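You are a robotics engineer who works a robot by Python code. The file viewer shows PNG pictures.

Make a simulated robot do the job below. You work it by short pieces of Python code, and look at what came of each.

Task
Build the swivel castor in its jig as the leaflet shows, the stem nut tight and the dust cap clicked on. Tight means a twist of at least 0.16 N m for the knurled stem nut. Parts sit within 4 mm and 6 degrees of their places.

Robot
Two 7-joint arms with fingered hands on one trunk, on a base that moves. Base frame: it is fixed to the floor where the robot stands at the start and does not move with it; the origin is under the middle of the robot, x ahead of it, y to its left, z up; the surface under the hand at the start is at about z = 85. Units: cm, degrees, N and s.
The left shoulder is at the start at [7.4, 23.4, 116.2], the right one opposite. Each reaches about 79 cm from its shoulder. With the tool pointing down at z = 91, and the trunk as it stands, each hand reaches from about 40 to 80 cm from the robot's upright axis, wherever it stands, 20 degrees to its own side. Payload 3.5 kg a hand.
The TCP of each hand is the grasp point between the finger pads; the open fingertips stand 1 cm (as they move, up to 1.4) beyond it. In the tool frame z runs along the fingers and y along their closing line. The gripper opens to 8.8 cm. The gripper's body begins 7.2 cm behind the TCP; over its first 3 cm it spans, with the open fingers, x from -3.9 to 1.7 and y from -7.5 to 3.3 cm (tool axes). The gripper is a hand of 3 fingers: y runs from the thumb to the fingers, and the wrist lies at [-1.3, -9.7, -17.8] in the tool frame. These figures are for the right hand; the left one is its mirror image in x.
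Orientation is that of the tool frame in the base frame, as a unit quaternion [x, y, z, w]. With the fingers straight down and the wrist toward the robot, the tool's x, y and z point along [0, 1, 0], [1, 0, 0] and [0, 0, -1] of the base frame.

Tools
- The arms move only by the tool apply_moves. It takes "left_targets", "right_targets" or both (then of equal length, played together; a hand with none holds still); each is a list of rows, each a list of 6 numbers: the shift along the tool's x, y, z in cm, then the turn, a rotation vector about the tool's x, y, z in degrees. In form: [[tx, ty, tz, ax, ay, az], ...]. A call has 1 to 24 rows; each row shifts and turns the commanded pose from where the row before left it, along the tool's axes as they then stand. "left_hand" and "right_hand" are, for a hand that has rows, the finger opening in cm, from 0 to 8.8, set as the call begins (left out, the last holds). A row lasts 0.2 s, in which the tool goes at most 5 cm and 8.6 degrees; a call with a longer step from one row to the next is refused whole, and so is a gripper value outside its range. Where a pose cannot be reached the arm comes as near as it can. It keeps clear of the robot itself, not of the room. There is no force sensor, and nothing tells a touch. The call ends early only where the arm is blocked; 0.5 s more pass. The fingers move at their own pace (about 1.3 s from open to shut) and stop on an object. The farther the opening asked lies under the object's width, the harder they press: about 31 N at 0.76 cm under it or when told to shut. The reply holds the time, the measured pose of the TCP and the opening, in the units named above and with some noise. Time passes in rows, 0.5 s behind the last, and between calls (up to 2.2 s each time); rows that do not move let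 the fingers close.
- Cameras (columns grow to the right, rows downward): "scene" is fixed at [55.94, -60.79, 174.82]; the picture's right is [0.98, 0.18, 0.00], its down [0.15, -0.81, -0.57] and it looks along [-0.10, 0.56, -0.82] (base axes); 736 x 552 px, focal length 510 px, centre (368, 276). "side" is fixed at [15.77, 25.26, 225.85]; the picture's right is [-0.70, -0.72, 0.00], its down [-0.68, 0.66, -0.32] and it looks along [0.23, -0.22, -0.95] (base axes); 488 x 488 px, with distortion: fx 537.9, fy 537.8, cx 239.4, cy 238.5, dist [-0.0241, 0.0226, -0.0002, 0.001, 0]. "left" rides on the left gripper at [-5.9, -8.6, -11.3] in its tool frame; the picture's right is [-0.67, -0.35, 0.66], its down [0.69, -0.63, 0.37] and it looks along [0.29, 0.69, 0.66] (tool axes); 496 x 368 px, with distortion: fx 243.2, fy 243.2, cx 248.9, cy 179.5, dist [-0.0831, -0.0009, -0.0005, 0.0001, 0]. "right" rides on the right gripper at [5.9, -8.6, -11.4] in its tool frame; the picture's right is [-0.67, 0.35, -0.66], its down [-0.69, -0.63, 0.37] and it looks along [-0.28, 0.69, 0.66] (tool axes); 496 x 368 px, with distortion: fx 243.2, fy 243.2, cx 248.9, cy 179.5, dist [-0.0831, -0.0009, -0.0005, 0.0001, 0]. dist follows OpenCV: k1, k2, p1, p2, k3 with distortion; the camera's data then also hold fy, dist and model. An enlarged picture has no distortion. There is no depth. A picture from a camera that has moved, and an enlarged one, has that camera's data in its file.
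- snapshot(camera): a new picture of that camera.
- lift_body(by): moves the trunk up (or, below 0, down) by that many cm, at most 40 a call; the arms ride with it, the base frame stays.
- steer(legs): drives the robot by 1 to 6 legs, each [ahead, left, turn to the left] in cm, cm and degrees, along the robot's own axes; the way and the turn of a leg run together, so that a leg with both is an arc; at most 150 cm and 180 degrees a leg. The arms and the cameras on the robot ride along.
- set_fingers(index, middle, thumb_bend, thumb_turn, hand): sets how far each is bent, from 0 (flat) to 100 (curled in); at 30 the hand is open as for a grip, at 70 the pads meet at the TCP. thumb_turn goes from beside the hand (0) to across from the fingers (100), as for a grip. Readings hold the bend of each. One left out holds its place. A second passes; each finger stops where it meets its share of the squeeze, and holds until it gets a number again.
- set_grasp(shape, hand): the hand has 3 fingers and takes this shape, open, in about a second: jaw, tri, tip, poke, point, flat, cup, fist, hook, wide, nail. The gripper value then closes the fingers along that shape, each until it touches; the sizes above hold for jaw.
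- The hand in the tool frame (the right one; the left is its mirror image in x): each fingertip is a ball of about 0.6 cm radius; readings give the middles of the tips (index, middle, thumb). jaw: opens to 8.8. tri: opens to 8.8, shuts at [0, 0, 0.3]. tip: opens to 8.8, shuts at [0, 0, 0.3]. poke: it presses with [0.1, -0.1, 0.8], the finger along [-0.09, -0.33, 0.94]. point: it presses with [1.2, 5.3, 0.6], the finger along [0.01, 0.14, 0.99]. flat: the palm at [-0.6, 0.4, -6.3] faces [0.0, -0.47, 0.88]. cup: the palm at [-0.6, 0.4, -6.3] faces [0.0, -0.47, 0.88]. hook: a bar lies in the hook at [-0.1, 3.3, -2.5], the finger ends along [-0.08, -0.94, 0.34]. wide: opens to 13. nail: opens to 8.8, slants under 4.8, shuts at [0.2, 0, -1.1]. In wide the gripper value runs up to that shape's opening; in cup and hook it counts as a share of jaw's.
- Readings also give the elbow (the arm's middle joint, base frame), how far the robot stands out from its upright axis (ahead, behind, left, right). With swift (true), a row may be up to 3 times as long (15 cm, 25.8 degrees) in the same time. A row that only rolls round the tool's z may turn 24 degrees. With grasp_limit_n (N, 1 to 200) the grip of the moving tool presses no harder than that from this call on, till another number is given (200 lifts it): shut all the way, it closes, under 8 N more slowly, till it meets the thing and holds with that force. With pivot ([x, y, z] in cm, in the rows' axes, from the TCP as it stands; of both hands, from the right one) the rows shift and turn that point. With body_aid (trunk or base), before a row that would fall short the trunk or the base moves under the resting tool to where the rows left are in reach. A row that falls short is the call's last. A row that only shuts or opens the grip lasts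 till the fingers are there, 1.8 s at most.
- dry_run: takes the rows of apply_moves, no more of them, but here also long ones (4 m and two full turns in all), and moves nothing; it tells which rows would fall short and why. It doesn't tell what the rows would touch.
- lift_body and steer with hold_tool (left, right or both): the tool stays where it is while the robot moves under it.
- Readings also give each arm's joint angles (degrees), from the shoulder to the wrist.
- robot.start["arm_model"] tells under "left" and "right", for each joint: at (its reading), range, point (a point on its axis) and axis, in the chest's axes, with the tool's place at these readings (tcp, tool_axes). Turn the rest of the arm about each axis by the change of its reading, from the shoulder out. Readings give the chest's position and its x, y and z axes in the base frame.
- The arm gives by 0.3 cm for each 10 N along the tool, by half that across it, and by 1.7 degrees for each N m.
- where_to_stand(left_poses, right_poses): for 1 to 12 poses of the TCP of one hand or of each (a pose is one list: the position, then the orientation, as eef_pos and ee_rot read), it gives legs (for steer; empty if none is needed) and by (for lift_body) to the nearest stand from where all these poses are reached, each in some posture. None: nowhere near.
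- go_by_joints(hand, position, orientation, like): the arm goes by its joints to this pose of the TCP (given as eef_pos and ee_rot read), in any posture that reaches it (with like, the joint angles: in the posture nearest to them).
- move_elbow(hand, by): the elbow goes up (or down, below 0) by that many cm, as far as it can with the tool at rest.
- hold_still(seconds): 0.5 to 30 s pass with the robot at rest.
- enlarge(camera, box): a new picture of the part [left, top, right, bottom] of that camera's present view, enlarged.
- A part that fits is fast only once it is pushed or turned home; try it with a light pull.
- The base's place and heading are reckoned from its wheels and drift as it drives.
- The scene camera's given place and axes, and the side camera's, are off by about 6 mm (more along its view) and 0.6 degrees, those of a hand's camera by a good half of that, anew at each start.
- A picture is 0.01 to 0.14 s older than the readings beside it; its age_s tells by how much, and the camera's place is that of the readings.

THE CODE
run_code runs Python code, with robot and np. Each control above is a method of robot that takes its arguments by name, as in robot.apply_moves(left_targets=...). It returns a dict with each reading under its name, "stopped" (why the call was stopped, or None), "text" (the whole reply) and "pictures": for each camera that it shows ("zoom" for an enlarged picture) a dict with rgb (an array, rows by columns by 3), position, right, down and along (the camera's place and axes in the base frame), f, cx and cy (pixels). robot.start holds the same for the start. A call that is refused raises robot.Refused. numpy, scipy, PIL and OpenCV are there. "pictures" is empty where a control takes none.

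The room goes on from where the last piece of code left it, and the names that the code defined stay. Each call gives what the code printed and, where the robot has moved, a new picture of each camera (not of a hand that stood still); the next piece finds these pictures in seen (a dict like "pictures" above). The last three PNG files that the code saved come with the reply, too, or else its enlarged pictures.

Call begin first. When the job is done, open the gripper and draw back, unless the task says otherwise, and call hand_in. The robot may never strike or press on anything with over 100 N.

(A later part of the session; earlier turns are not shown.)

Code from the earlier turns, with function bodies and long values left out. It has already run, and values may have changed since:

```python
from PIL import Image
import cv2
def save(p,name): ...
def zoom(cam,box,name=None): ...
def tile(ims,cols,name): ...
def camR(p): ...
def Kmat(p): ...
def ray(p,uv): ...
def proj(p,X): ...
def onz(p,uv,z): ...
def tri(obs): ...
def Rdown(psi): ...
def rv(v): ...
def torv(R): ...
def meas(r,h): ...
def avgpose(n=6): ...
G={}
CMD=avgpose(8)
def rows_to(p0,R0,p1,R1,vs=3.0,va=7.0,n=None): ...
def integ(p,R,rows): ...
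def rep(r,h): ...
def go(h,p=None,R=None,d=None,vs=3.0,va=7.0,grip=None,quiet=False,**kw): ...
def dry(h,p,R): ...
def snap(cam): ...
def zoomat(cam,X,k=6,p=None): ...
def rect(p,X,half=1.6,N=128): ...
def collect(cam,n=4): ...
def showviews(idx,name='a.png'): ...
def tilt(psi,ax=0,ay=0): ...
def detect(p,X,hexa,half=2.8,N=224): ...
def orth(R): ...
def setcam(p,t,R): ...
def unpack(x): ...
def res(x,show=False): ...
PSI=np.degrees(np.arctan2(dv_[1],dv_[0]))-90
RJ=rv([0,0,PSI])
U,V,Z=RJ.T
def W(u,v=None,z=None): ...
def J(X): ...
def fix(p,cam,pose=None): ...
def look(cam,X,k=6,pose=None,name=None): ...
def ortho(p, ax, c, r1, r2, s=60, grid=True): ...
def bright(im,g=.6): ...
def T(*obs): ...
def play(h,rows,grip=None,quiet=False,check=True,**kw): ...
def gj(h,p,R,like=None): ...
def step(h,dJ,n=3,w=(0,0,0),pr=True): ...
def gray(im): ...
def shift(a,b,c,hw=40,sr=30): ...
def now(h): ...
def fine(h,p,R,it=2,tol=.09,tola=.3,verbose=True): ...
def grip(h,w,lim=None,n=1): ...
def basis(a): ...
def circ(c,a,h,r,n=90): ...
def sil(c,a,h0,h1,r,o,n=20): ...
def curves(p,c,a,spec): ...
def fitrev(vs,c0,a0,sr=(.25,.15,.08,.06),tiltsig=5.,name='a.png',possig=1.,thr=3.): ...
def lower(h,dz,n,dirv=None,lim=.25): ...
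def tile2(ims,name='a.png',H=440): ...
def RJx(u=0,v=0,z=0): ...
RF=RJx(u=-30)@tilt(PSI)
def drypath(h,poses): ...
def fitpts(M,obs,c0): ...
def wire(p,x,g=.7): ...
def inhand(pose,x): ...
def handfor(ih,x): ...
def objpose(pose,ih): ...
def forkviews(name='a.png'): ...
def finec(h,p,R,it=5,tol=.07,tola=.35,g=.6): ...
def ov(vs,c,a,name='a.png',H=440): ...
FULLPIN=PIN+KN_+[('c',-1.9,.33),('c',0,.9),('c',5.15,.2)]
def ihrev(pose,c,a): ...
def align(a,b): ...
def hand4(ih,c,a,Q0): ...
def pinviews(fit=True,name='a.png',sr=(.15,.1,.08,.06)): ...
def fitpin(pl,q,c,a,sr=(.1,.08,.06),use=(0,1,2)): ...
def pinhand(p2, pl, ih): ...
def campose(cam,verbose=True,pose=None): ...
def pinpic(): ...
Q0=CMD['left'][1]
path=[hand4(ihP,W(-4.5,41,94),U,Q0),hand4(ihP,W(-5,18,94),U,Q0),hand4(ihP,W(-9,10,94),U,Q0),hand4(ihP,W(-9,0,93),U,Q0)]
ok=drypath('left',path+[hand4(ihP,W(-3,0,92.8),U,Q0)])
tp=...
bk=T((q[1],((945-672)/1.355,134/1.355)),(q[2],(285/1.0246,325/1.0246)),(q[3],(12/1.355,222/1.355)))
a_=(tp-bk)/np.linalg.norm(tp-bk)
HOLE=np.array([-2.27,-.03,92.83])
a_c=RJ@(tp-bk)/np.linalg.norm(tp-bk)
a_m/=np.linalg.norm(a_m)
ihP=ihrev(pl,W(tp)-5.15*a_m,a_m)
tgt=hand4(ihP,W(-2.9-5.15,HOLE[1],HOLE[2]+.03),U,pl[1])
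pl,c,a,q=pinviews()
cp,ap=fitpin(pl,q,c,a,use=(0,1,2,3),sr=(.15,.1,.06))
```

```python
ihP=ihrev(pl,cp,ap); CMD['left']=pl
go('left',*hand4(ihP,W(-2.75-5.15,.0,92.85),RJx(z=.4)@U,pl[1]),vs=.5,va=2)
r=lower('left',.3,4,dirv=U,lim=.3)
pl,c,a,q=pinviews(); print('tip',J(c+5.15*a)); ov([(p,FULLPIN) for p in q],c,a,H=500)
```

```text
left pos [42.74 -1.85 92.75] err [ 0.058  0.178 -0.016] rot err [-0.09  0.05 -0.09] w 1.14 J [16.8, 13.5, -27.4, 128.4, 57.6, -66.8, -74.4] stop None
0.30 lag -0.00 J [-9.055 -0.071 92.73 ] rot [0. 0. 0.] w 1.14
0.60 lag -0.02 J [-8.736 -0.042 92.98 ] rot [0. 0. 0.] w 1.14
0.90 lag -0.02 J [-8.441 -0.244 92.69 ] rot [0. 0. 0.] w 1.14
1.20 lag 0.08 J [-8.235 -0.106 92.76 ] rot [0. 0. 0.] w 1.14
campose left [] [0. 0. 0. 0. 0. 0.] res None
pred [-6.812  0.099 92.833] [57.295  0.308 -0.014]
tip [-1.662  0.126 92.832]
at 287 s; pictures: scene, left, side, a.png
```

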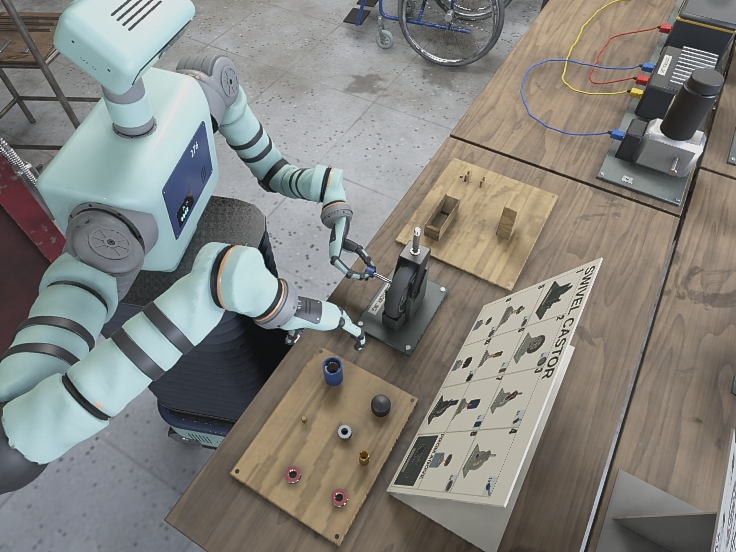

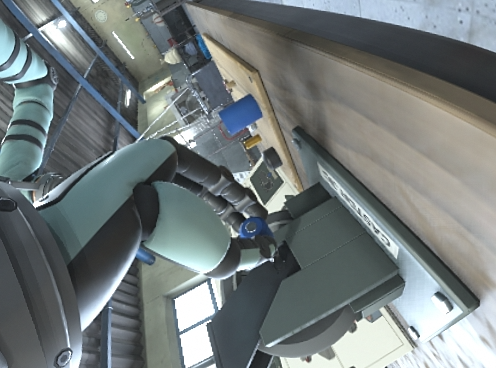

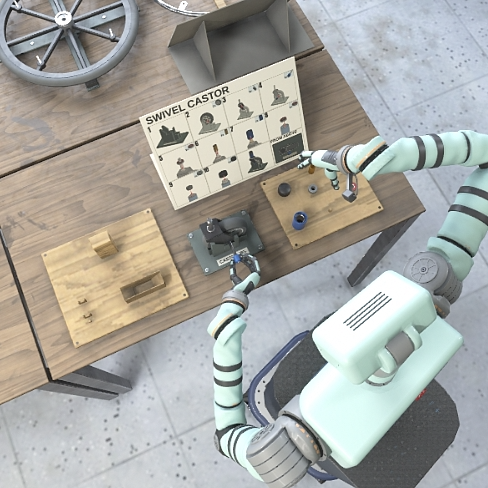

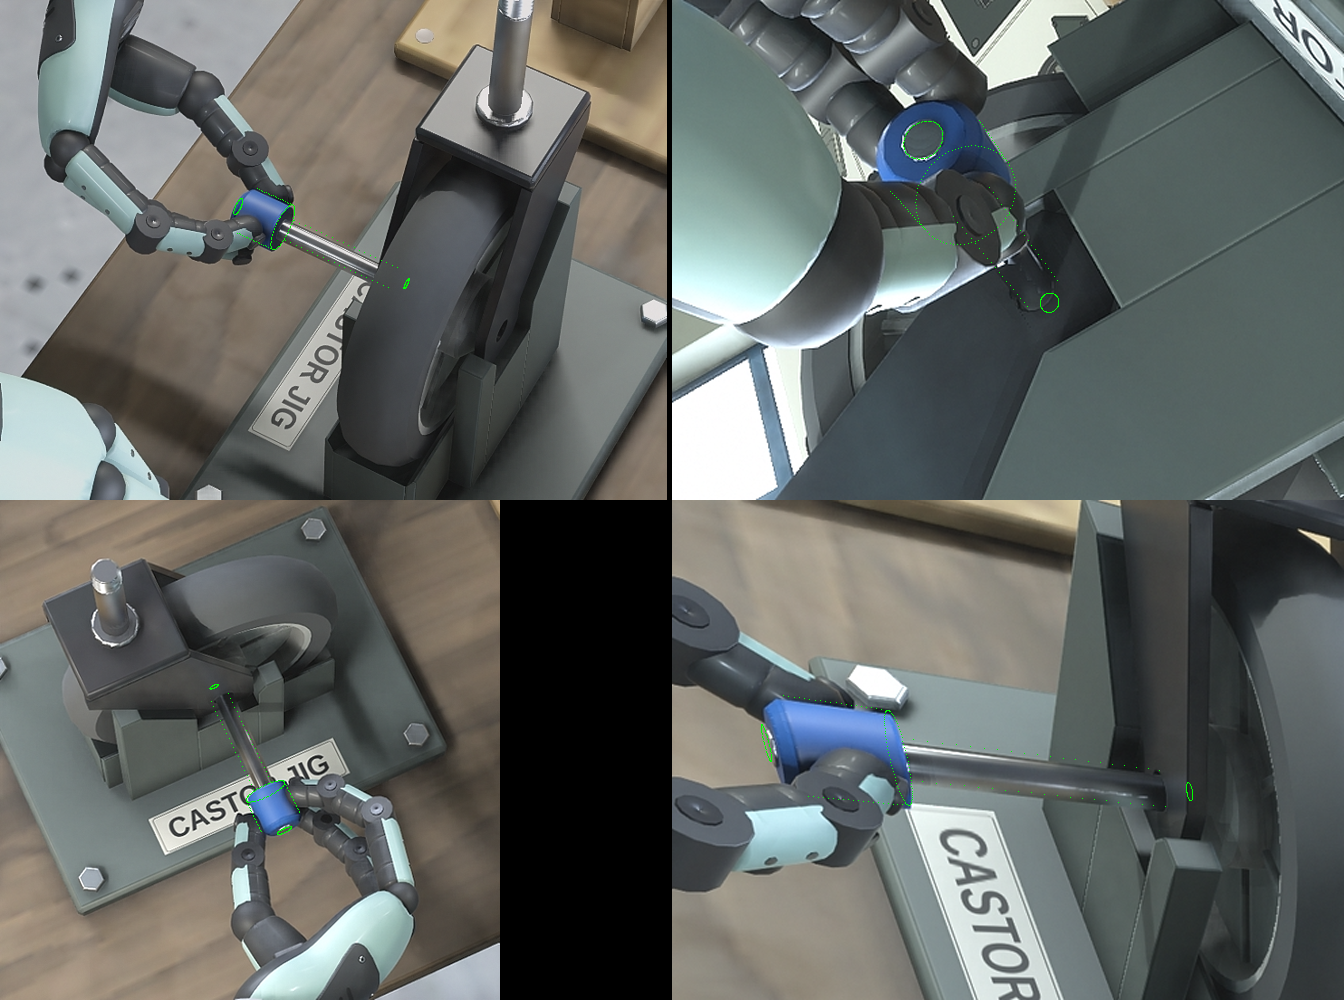

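```python
go('left',d=-V*.06,quiet=True)
r=lower('left',.45,8,dirv=U,lim=.3)
pl,c,a,q=pinviews(); print('tip',J(c+5.15*a)); ov([(p,FULLPIN) for p in q],c,a,H=500)
```

```text
0.45 lag -0.09 J [-7.721 -0.028 92.76 ] rot [0. 0. 0.] w 1.14
0.90 lag -0.10 J [-7.262 -0.182 92.82 ] rot [-0.03 -0.   -0.16] w 1.14
1.35 lag -0.07 J [-6.844 -0.191 92.79 ] rot [-0.09 -0.01 -0.06] w 1.14
1.80 lag -0.12 J [-6.344 -0.341 92.74 ] rot [-0.02  0.16  0.01] w 1.14
2.25 lag 0.09 J [-6.104 -0.212 92.85 ] rot [-0.02  0.16  0.01] w 1.14
2.70 lag -0.03 J [-5.535 -0.316 92.73 ] rot [-0.01  0.06  0.02] w 1.17
3.15 lag 0.01 J [-5.12  -0.348 92.79 ] rot [-0.01  0.06  0.02] w 1.17
3.60 lag -0.08 J [-4.582 -0.25  92.88 ] rot [0.02 0.07 0.17] w 1.17
campose left [] [0. 0. 0. 0. 0. 0.] res None
pred [-3.152 -0.068 92.975] [57.295  0.164  0.084]
tip [ 1.998 -0.053 92.983]
at 294 s; pictures: scene, left, side, a.png
```

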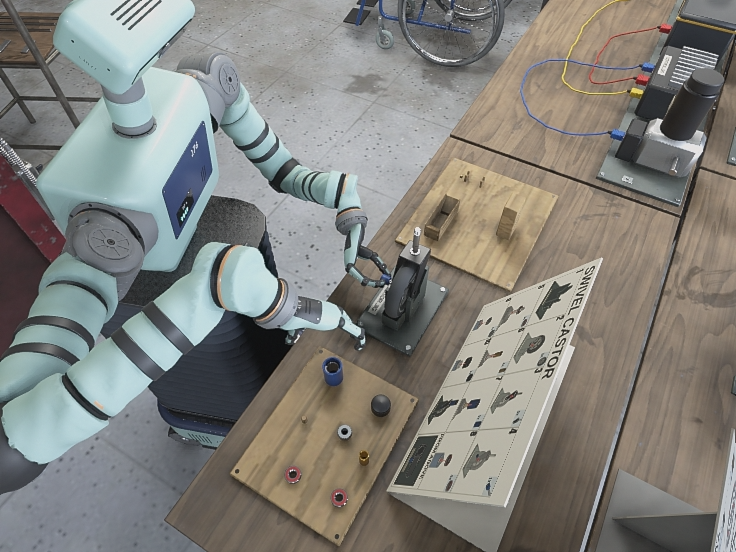

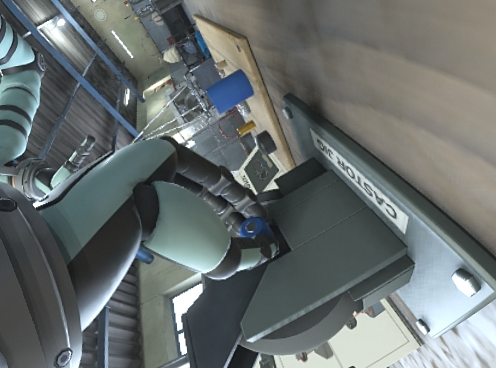

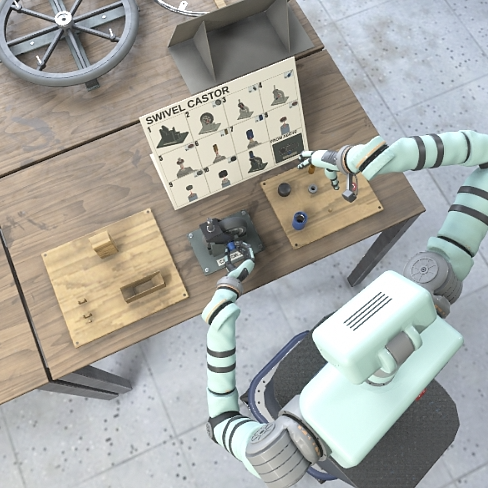

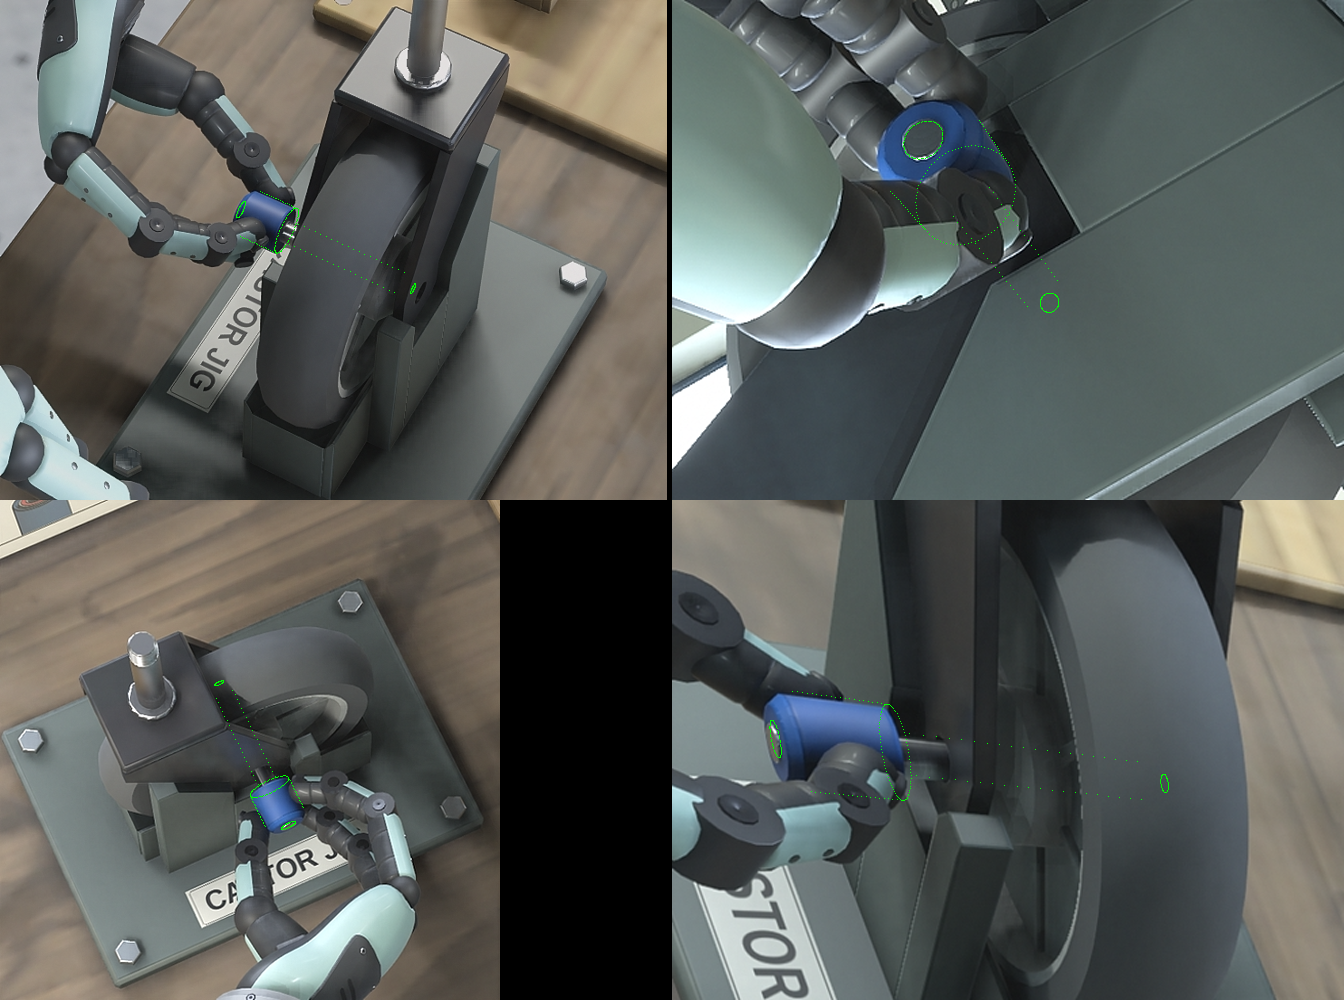

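```python
go('left',d=V*.04-Z*.05,quiet=True)
r=lower('left',.25,4,dirv=U,lim=.25)
pl,c,a,q=pinviews(); print('tip',J(c+5.15*a)); ov([(p,FULLPIN) for p in q],c,a,H=500)
```

```text
0.25 lag 0.04 J [-4.331 -0.118 92.75 ] rot [0. 0. 0.] w 1.17
0.50 lag -0.08 J [-3.957 -0.185 92.79 ] rot [0. 0. 0.] w 1.17
0.75 lag -0.13 J [-3.662 -0.207 92.93 ] rot [0. 0. 0.] w 1.17
1.00 lag 0.13 J [-3.669 -0.188 92.84 ] rot [0. 0. 0.] w 1.19
campose left [] [0. 0. 0. 0. 0. 0.] res None
pred [-2.186  0.024 92.925] [57.295  0.164  0.084]
tip [ 2.964  0.038 92.933]
at 298 s; pictures: scene, left, side, a.png
```

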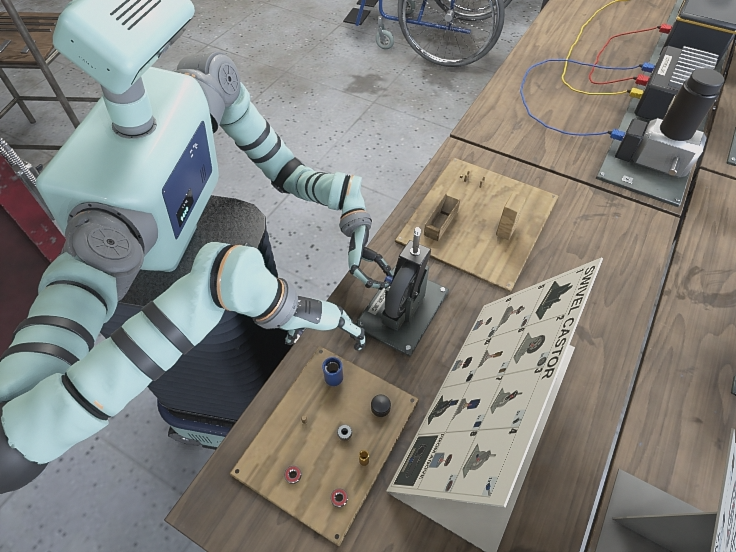

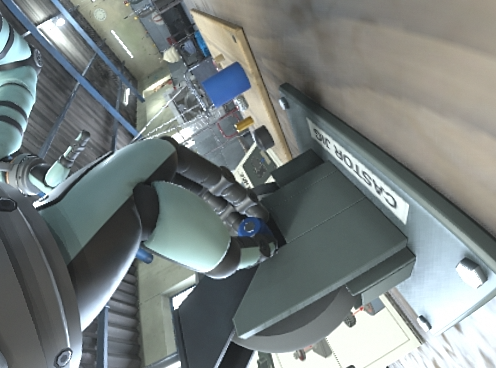

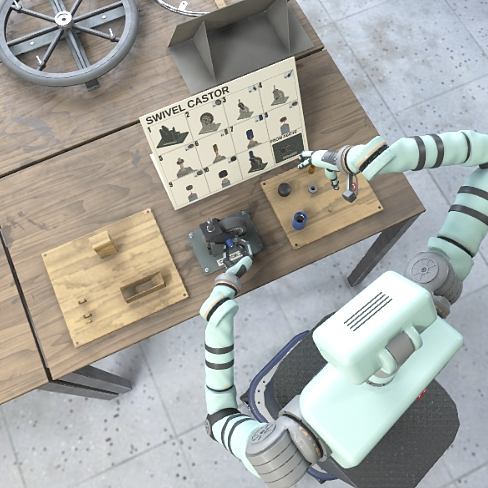

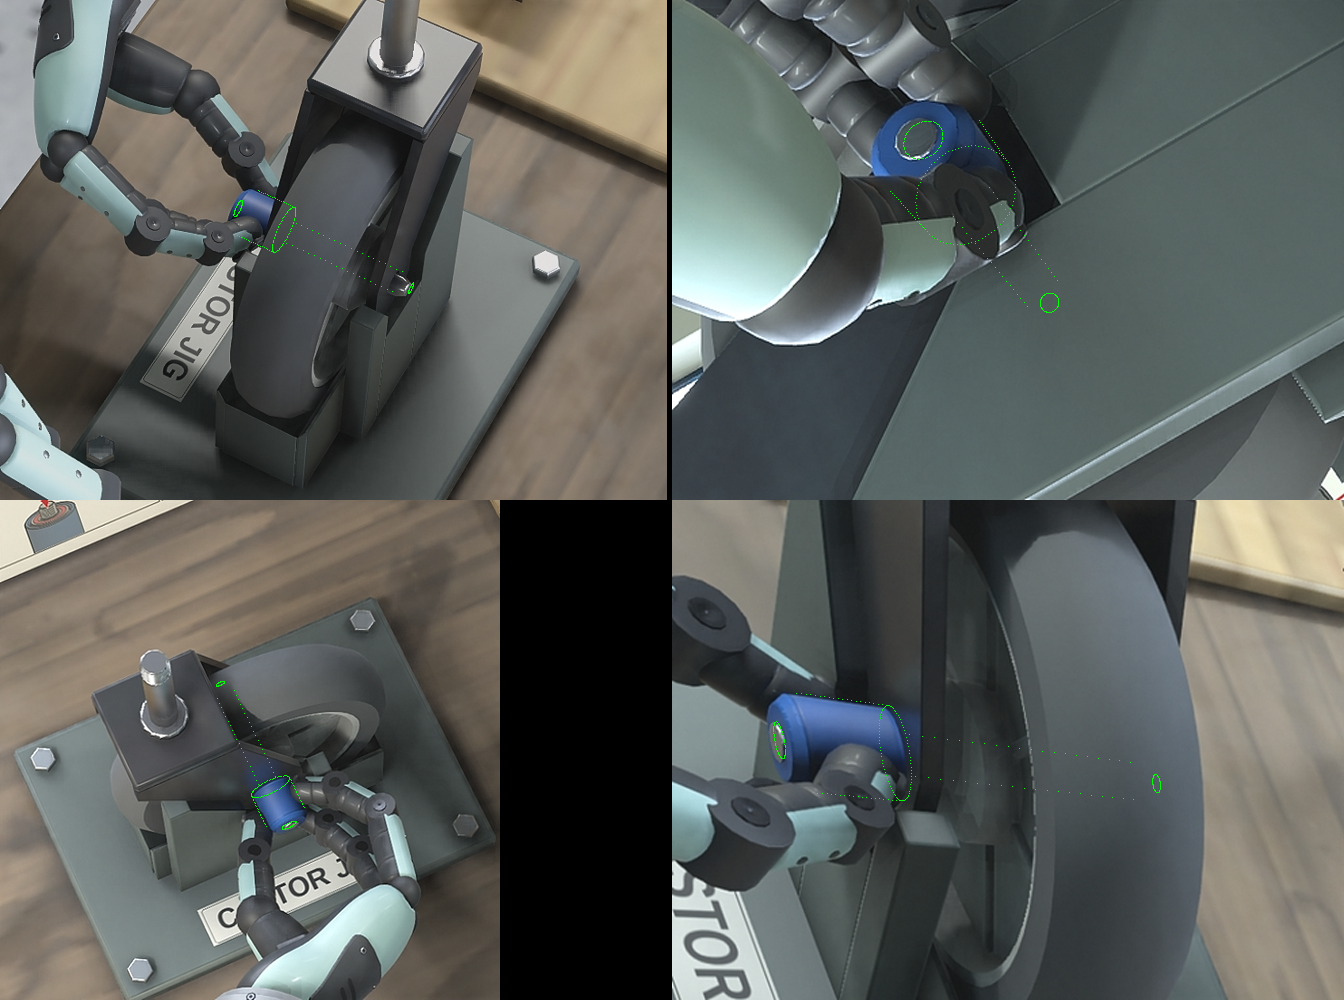

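```python
prR=campose('right',False)
def knobpics():
    return [look('right',W(-2.5,0,92.8),6,prR),look('scene',W(1,0,92.8),6)]
i0=knobpics()
r=lower('left',.15,2,dirv=U,lim=.5); i1=knobpics()
r=lower('left',.2,4,dirv=-U,lim=.8); i2=knobpics()
crop=lambda p,X,s=110:(lambda uv:p['rgb'][max(0,uv[1]-s):uv[1]+s,max(0,uv[0]-s):uv[0]+s])(proj(p,X)[0].astype(int))
ims=[cv2.resize(bright(crop(i[0],W(-2.8,0,92.8),130),.7),(440,440)) for i in(i0,i1,i2)]+[cv2.resize(bright(crop(i[1],W(2.3,0,92.8),55),.7),(440,440)) for i in(i0,i1,i2)]
tile(ims,3,'a.png')
```

```text
0.15 lag 0.15 J [-3.618 -0.181 92.84 ] rot [0. 0. 0.] w 1.13
0.30 lag 0.27 J [-3.583 -0.19  92.85 ] rot [-0.08  0.08  0.08] w 1.18
0.20 lag 0.18 J [-3.596 -0.183 92.85 ] rot [0. 0. 0.] w 1.17
0.40 lag 0.34 J [-3.635 -0.165 92.85 ] rot [0. 0. 0.] w 1.14
0.60 lag 0.32 J [-3.855 -0.085 92.81 ] rot [0. 0. 0.] w 1.09
0.80 lag 0.34 J [-4.038 -0.108 93.   ] rot [0. 0. 0.] w 1.14
at 303 s; pictures: scene, left, side, a.png
```

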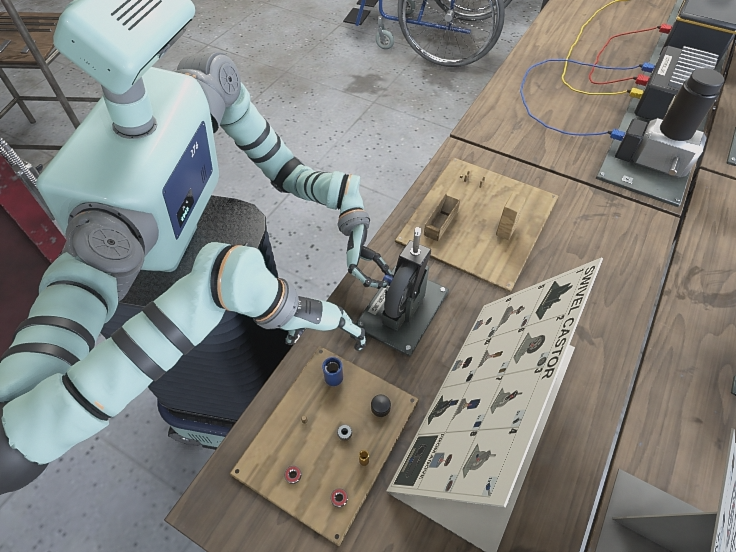

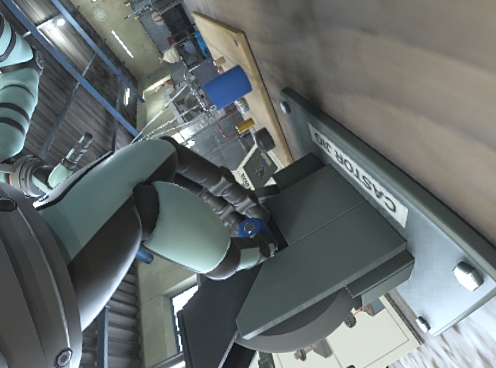

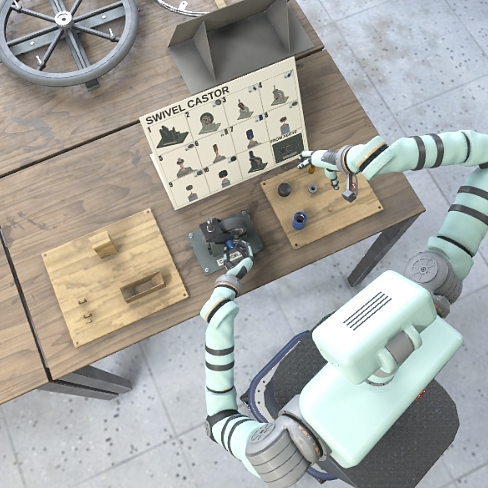

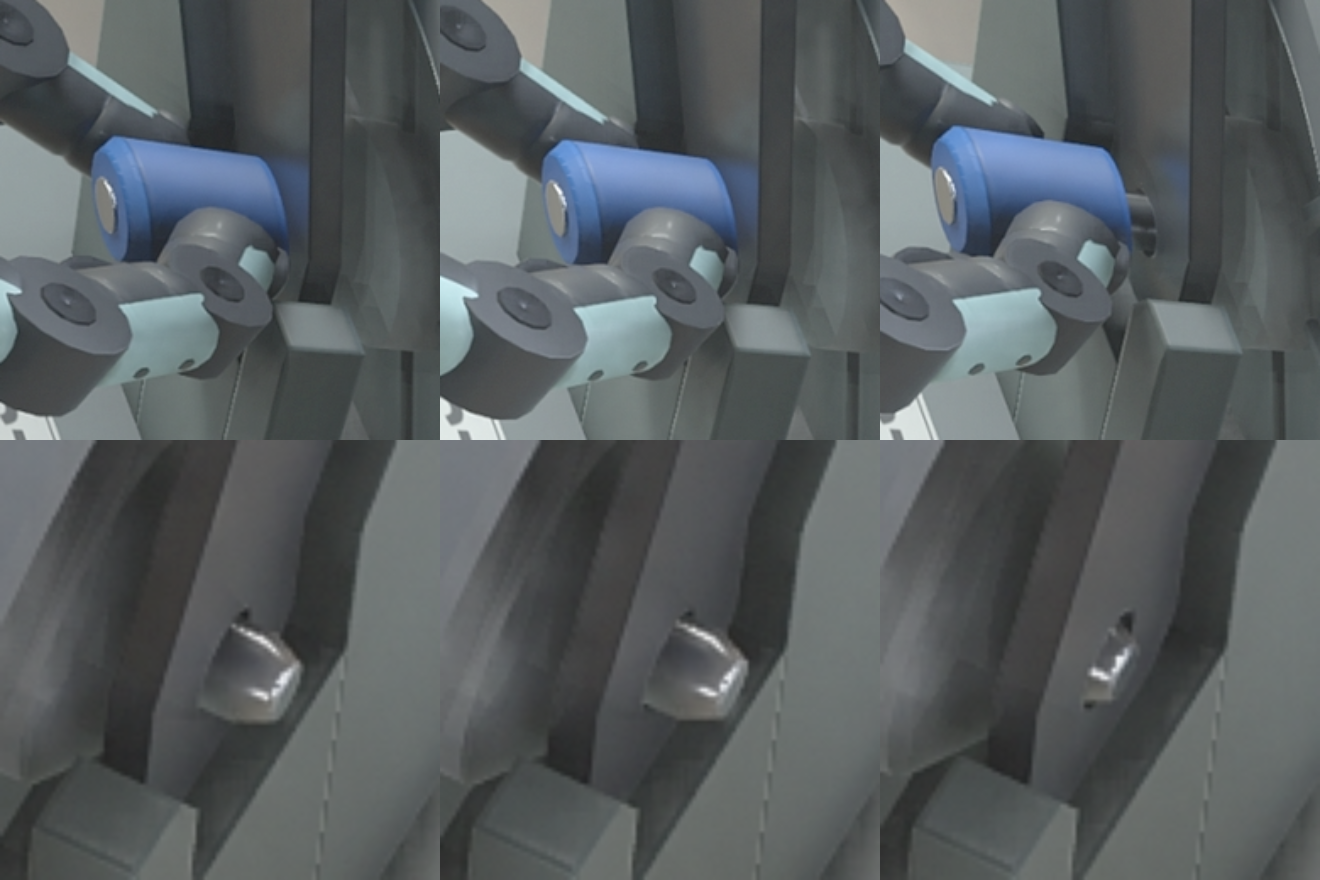

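```python
r=lower('left',.25,2,dirv=U,lim=.5)
grip('left',2.6)
go('left',d=-U*3.5,vs=.7)
grip('left',0,20)
ft=np.array(G['last']['left_fingertips']); P,Q=now('left'); print([J(P+Q@f) for f in ft])
i0=knobpics(); tile2([bright(i0[0]['rgb'],.7),bright(i0[1]['rgb'],.7),look('left',W(-3,0,92.8),3),look('side',W(-3,0,92.8),6)])
```

```text
0.25 lag 0.07 J [-3.87  -0.101 92.88 ] rot [0. 0. 0.] w 1.14
0.50 lag 0.11 J [-3.657 -0.131 92.95 ] rot [ 0.06  0.01 -0.09] w 1.14
grip 2.18 [[-0.55, 1.43, 0.2], [0.96, 1.45, 0.2], [-0.1, -1.31, 0.12]] [64.0, 64.0, 61.0, 100.0] J [-3.6    0.006 92.85 ] None
left pos [44.87 -2.72 92.74] err [0.03  0.103 0.024] rot err [-0.08  0.11 -0.07] w 2.57 J [21.0, 14.1, -28.0, 124.1, 57.5, -64.4, -73.8] stop None
grip 0.0 [[-0.44, -0.03, 0.27], [1.12, 0.0, 0.18], [0.26, -0.03, 0.01]] [71.0, 72.0, 73.0, 100.0] J [-7.144 -0.246 92.78 ] None
[array([-6.941, -0.632, 92.21 ]), array([-6.428, -0.539, 93.439]), array([-6.856,  0.266, 92.651])]
at 310 s; pictures: scene, left, side, a.png
```

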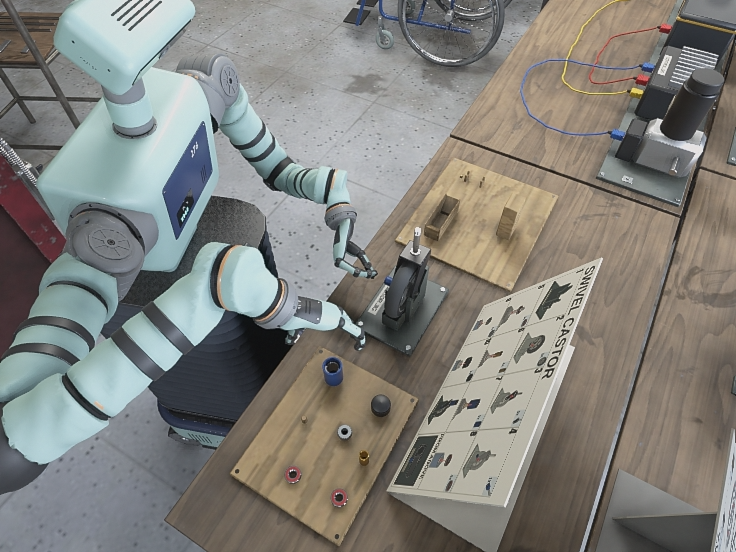

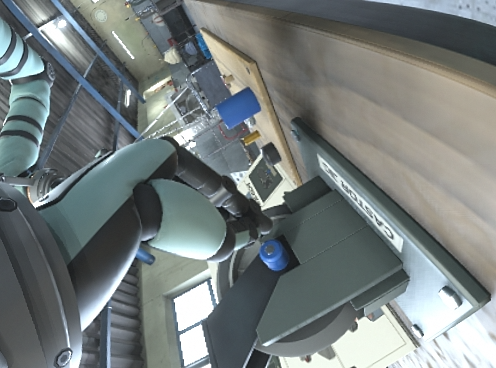

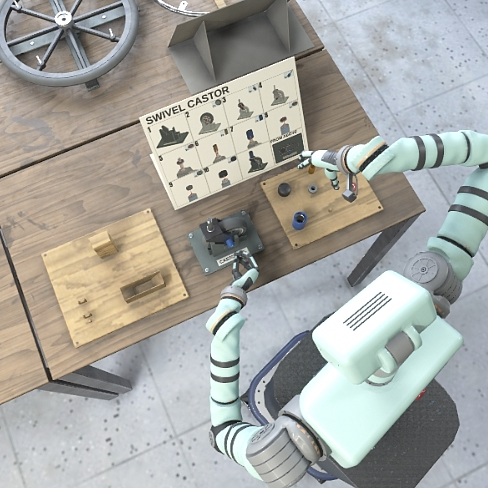

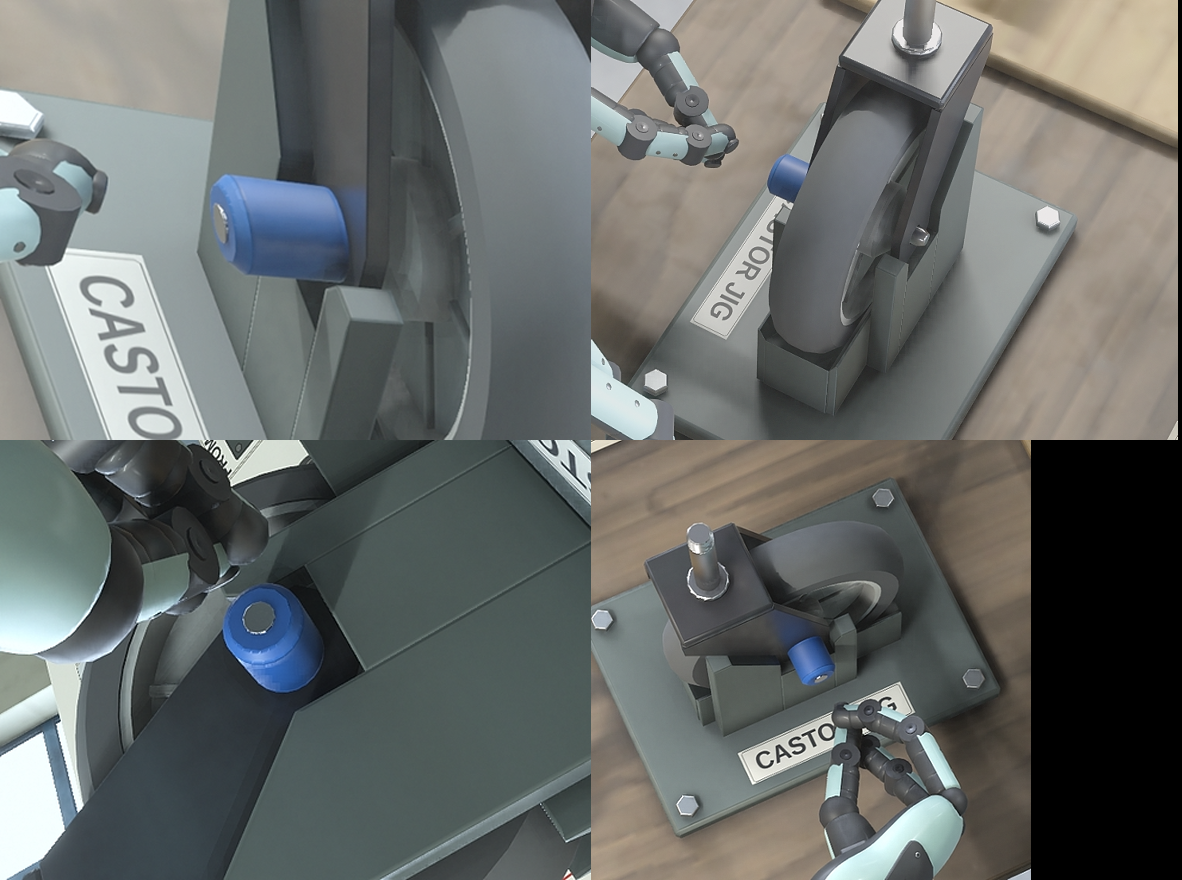

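```python
go('left',d=V*.35-Z*.55+U*.8,vs=.7)
r=lower('left',.2,8,dirv=U,lim=.4)
i1=knobpics()
go('left',d=-U*2.5,vs=.7)
i2=knobpics()
tile2([bright(i1[0]['rgb'],.7),bright(i1[1]['rgb'],.7),bright(i2[0]['rgb'],.7),bright(i2[1]['rgb'],.7)])
```

```text
left pos [45.67 -2.79 92.28] err [-0.042 -0.026  0.114] rot err [-0.17  0.13 -0.14] w 0.0 J [21.9, 14.5, -27.8, 121.7, 58.4, -62.5, -75.6] stop None
0.20 lag -0.14 J [-5.97   0.154 92.2  ] rot [-0.04  0.06 -0.14] w 0.0
0.40 lag -0.03 J [-5.884  0.153 92.18 ] rot [-0.09 -0.01 -0.06] w 0.0
0.60 lag -0.03 J [-5.683  0.215 92.26 ] rot [-0.09 -0.01 -0.06] w 0.0
0.80 lag 0.08 J [-5.586  0.091 92.2  ] rot [-0.09 -0.01 -0.06] w 0.0
1.00 lag 0.07 J [-5.385  0.152 92.09 ] rot [-0.09 -0.01 -0.06] w 0.0
1.20 lag 0.04 J [-5.154  0.16  92.22 ] rot [-0.09 -0.01 -0.06] w 0.0
1.40 lag 0.20 J [-5.115  0.259 92.21 ] rot [-0.08 -0.11 -0.05] w 0.0
1.60 lag 0.18 J [-4.894  0.147 92.33 ] rot [ 0.16  0.02 -0.03] w 0.0
left pos [44.93 -2.36 92.37] err [0.065 0.1   0.204] rot err [-0.09  0.05 -0.09] w 0.0 J [20.5, 15.1, -27.8, 123.5, 58.2, -62.9, -75.3] stop None
at 317 s; pictures: scene, left, side, a.png
```

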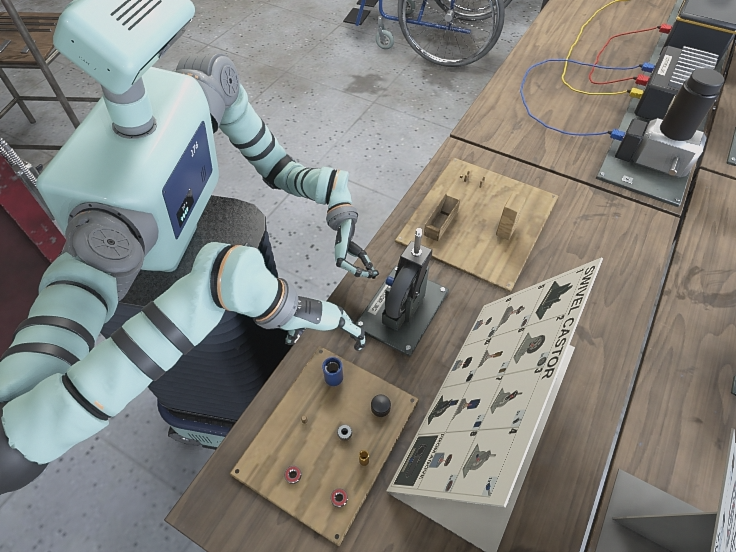

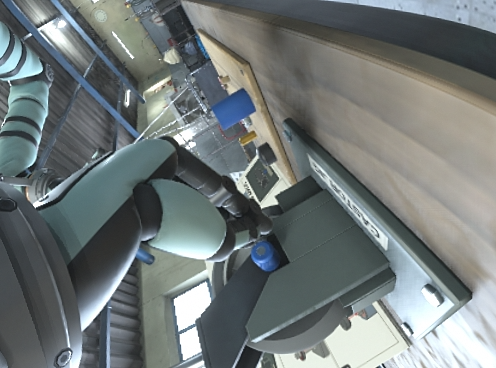

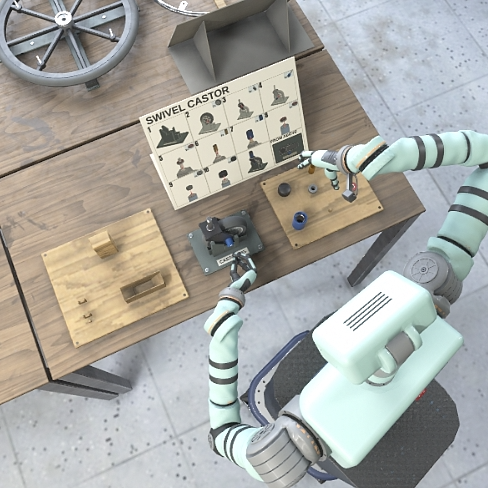

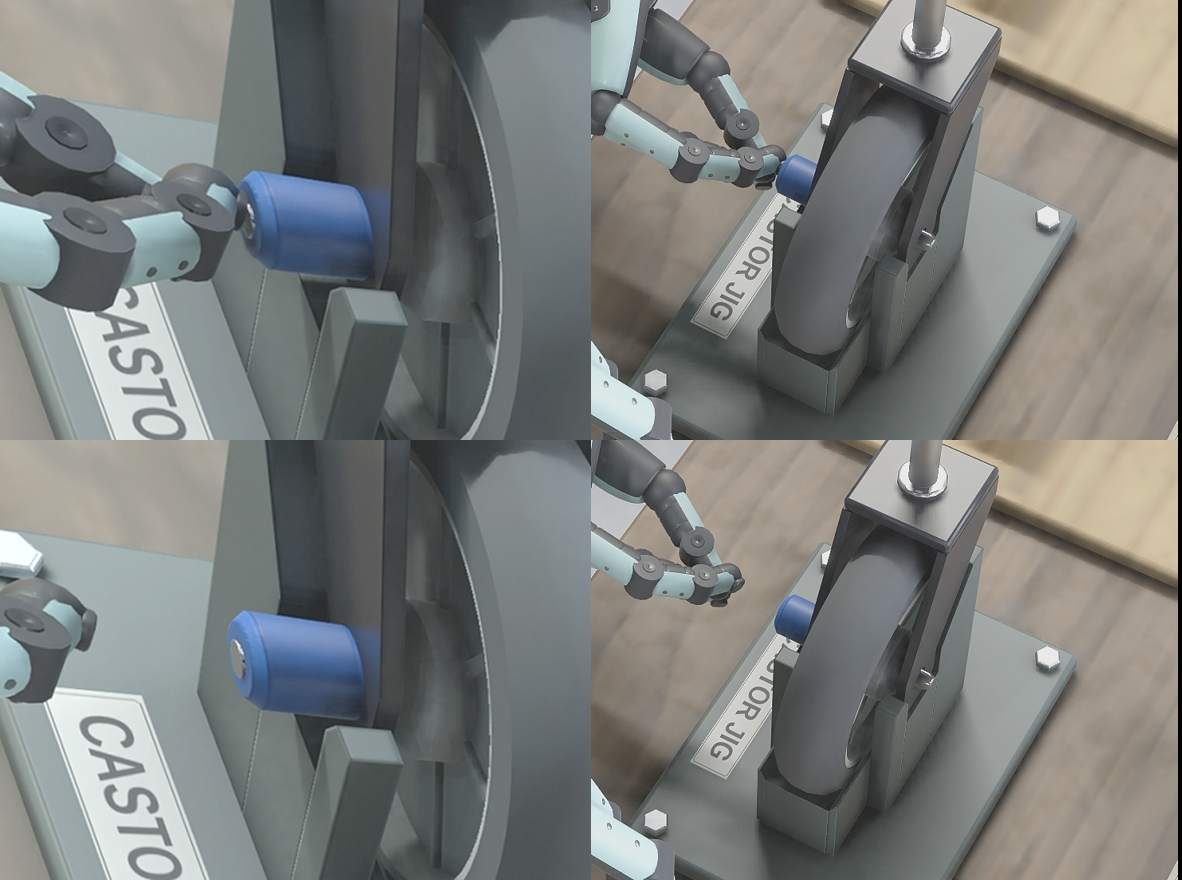

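```python
go('left',d=-U*2+V*2+Z*3,vs=1.5,grip=7)
go('left',W(-10,12,106),RJx(v=-30)@tilt(PSI-70))
go('left',W(-2,8.5,107),RF)
def fv(x,name='a.png'):
    pl=campose('left'); c=W(0,1.5,99)
    vs=[look('scene',c,5),look('left',c,2,pl),look('side',c,6),look('right',W(0,0,97),2.5,campose('right',False))]
    tile([wire(p,x) for p in vs],2,name); return vs
vs=fv(np.array([0,0,92.8,-.4,0,0]))
```

```text
left pos [43.66  0.07 95.17] err [ 0.002 -0.028  0.004] rot err [-0.09  0.05 -0.09] w 7.05 J [21.0, 18.7, -24.6, 130.6, 62.4, -68.6, -69.1] stop None
left pos [ 46.24   9.8  106.06] err [0.052 0.129 0.06 ] rot err [ 0.01  0.41 -0.05] w 7.06 J [50.6, 41.4, -11.7, 123.5, 106.5, -98.8, -4.2] stop None
left pos [ 52.58   3.85 106.93] err [ 0.044  0.176 -0.07 ] rot err [-0.06  0.41 -0.18] w 7.06 J [66.2, 39.5, -26.5, 104.1, 97.1, -96.3, 80.0] stop None
campose left ['jNL', 'jNR', 'jFL', 'rFL'] [-0.022  0.07   0.052  0.025  0.024 -0.09 ] res 0.015953878326704564
at 324 s; pictures: scene, left, side, a.png
```

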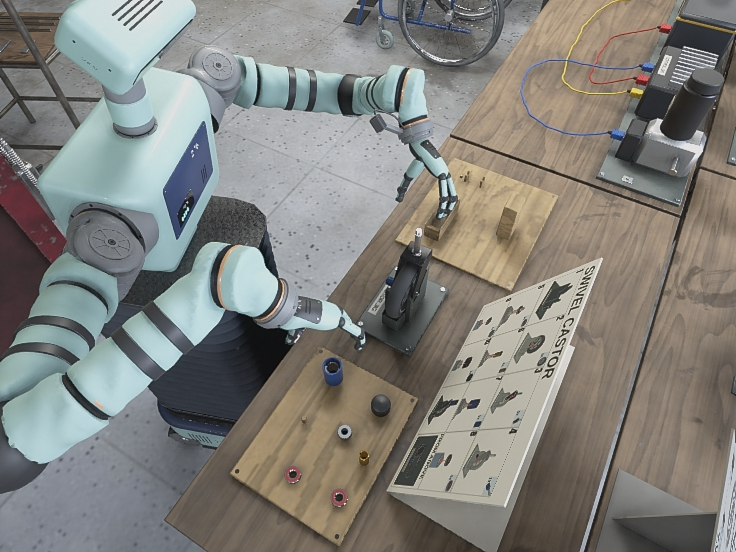

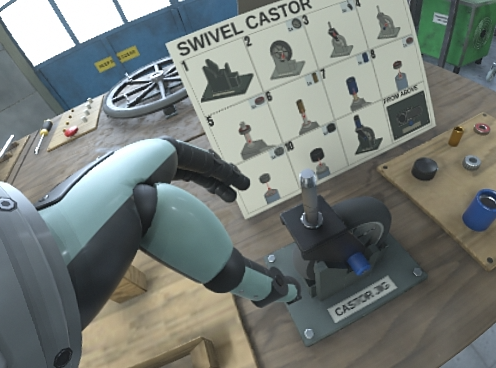

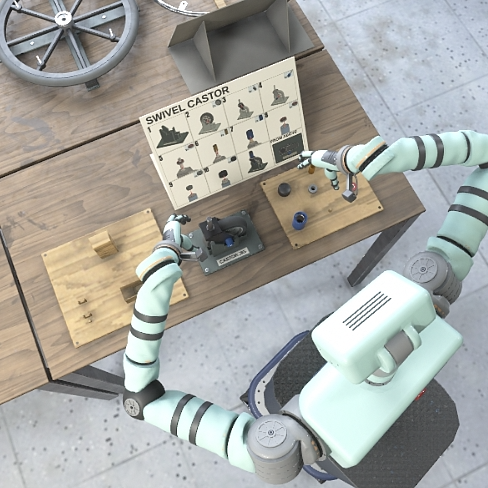

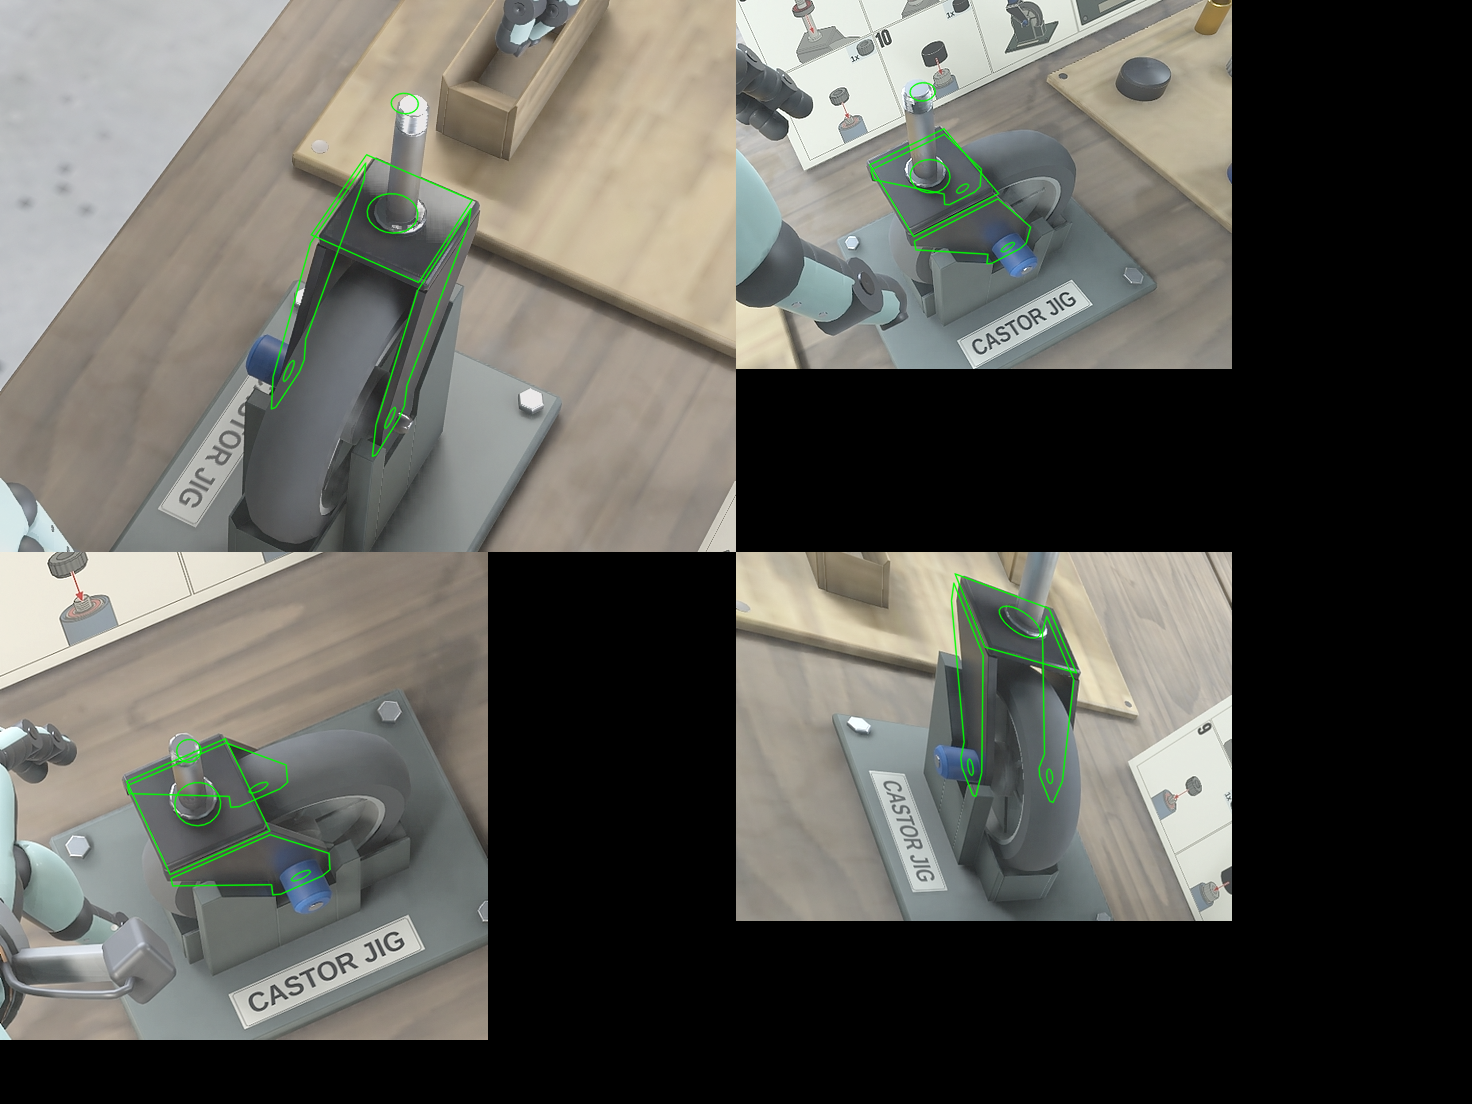

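```python
st=T((vs[0],(412,105)),(vs[1],(182,88)),(vs[2],(183,191)))
sb=T((vs[0],(400,215)),(vs[1],(188,171)),(vs[2],(192,247)))
off=(st[0]+sb[0])/2
GF2=W(off,3.5,98.65)
go('left',GF2-RF[:,2]*9,RF)
go('left',GF2,RF,vs=1)
finec('left',GF2,RF,it=3,tol=.09)
grip('left',0,25)
pl=campose('left'); c=W(0,1.5,99)
vs=[look('scene',c,5),look('left',c+[0,0,3],1.8,pl),look('side',c,6),look('right',W(0,0,97),2.5,campose('right',False))]
tile([wire(p,np.array([off,0,92.8,-.4,0,0])) for p in vs],2,'a.png')
```

```text
[  0.3     3.596 106.676] [0.02  0.056 0.069]
[  0.308   3.598 100.401] [0.021 0.038 0.03 ]
left pos [ 54.56   2.6  106.43] err [ 0.025  0.175 -0.014] rot err [ 0.    0.28 -0.31] w 7.06 J [67.5, 35.5, -26.7, 98.6, 94.6, -95.9, 76.8] stop None
left pos [53.1  -1.8  98.67] err [0.085 0.011 0.02 ] rot err [ 0.09  0.2  -0.2 ] w 7.06 J [60.2, 28.9, -32.3, 100.1, 80.7, -88.4, 75.7] stop None
finec left 2 J [ 0.31   3.518 98.631] e [ 0.006  0.018 -0.019] a [-0.267  0.219  0.191]
grip 3.51 [[-0.49, 2.5, 0.33], [0.93, 2.72, 0.3], [0.05, -2.7, 0.29]] [53.0, 52.0, 55.0, 100.0] J [ 0.396  3.523 98.63 ] None
campose left ['jNR', 'rFL'] [-0.076  0.059 -0.02   0.02   0.014 -0.051] res 0.0073789225017665775
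at 332 s; pictures: scene, left, side, a.png
```

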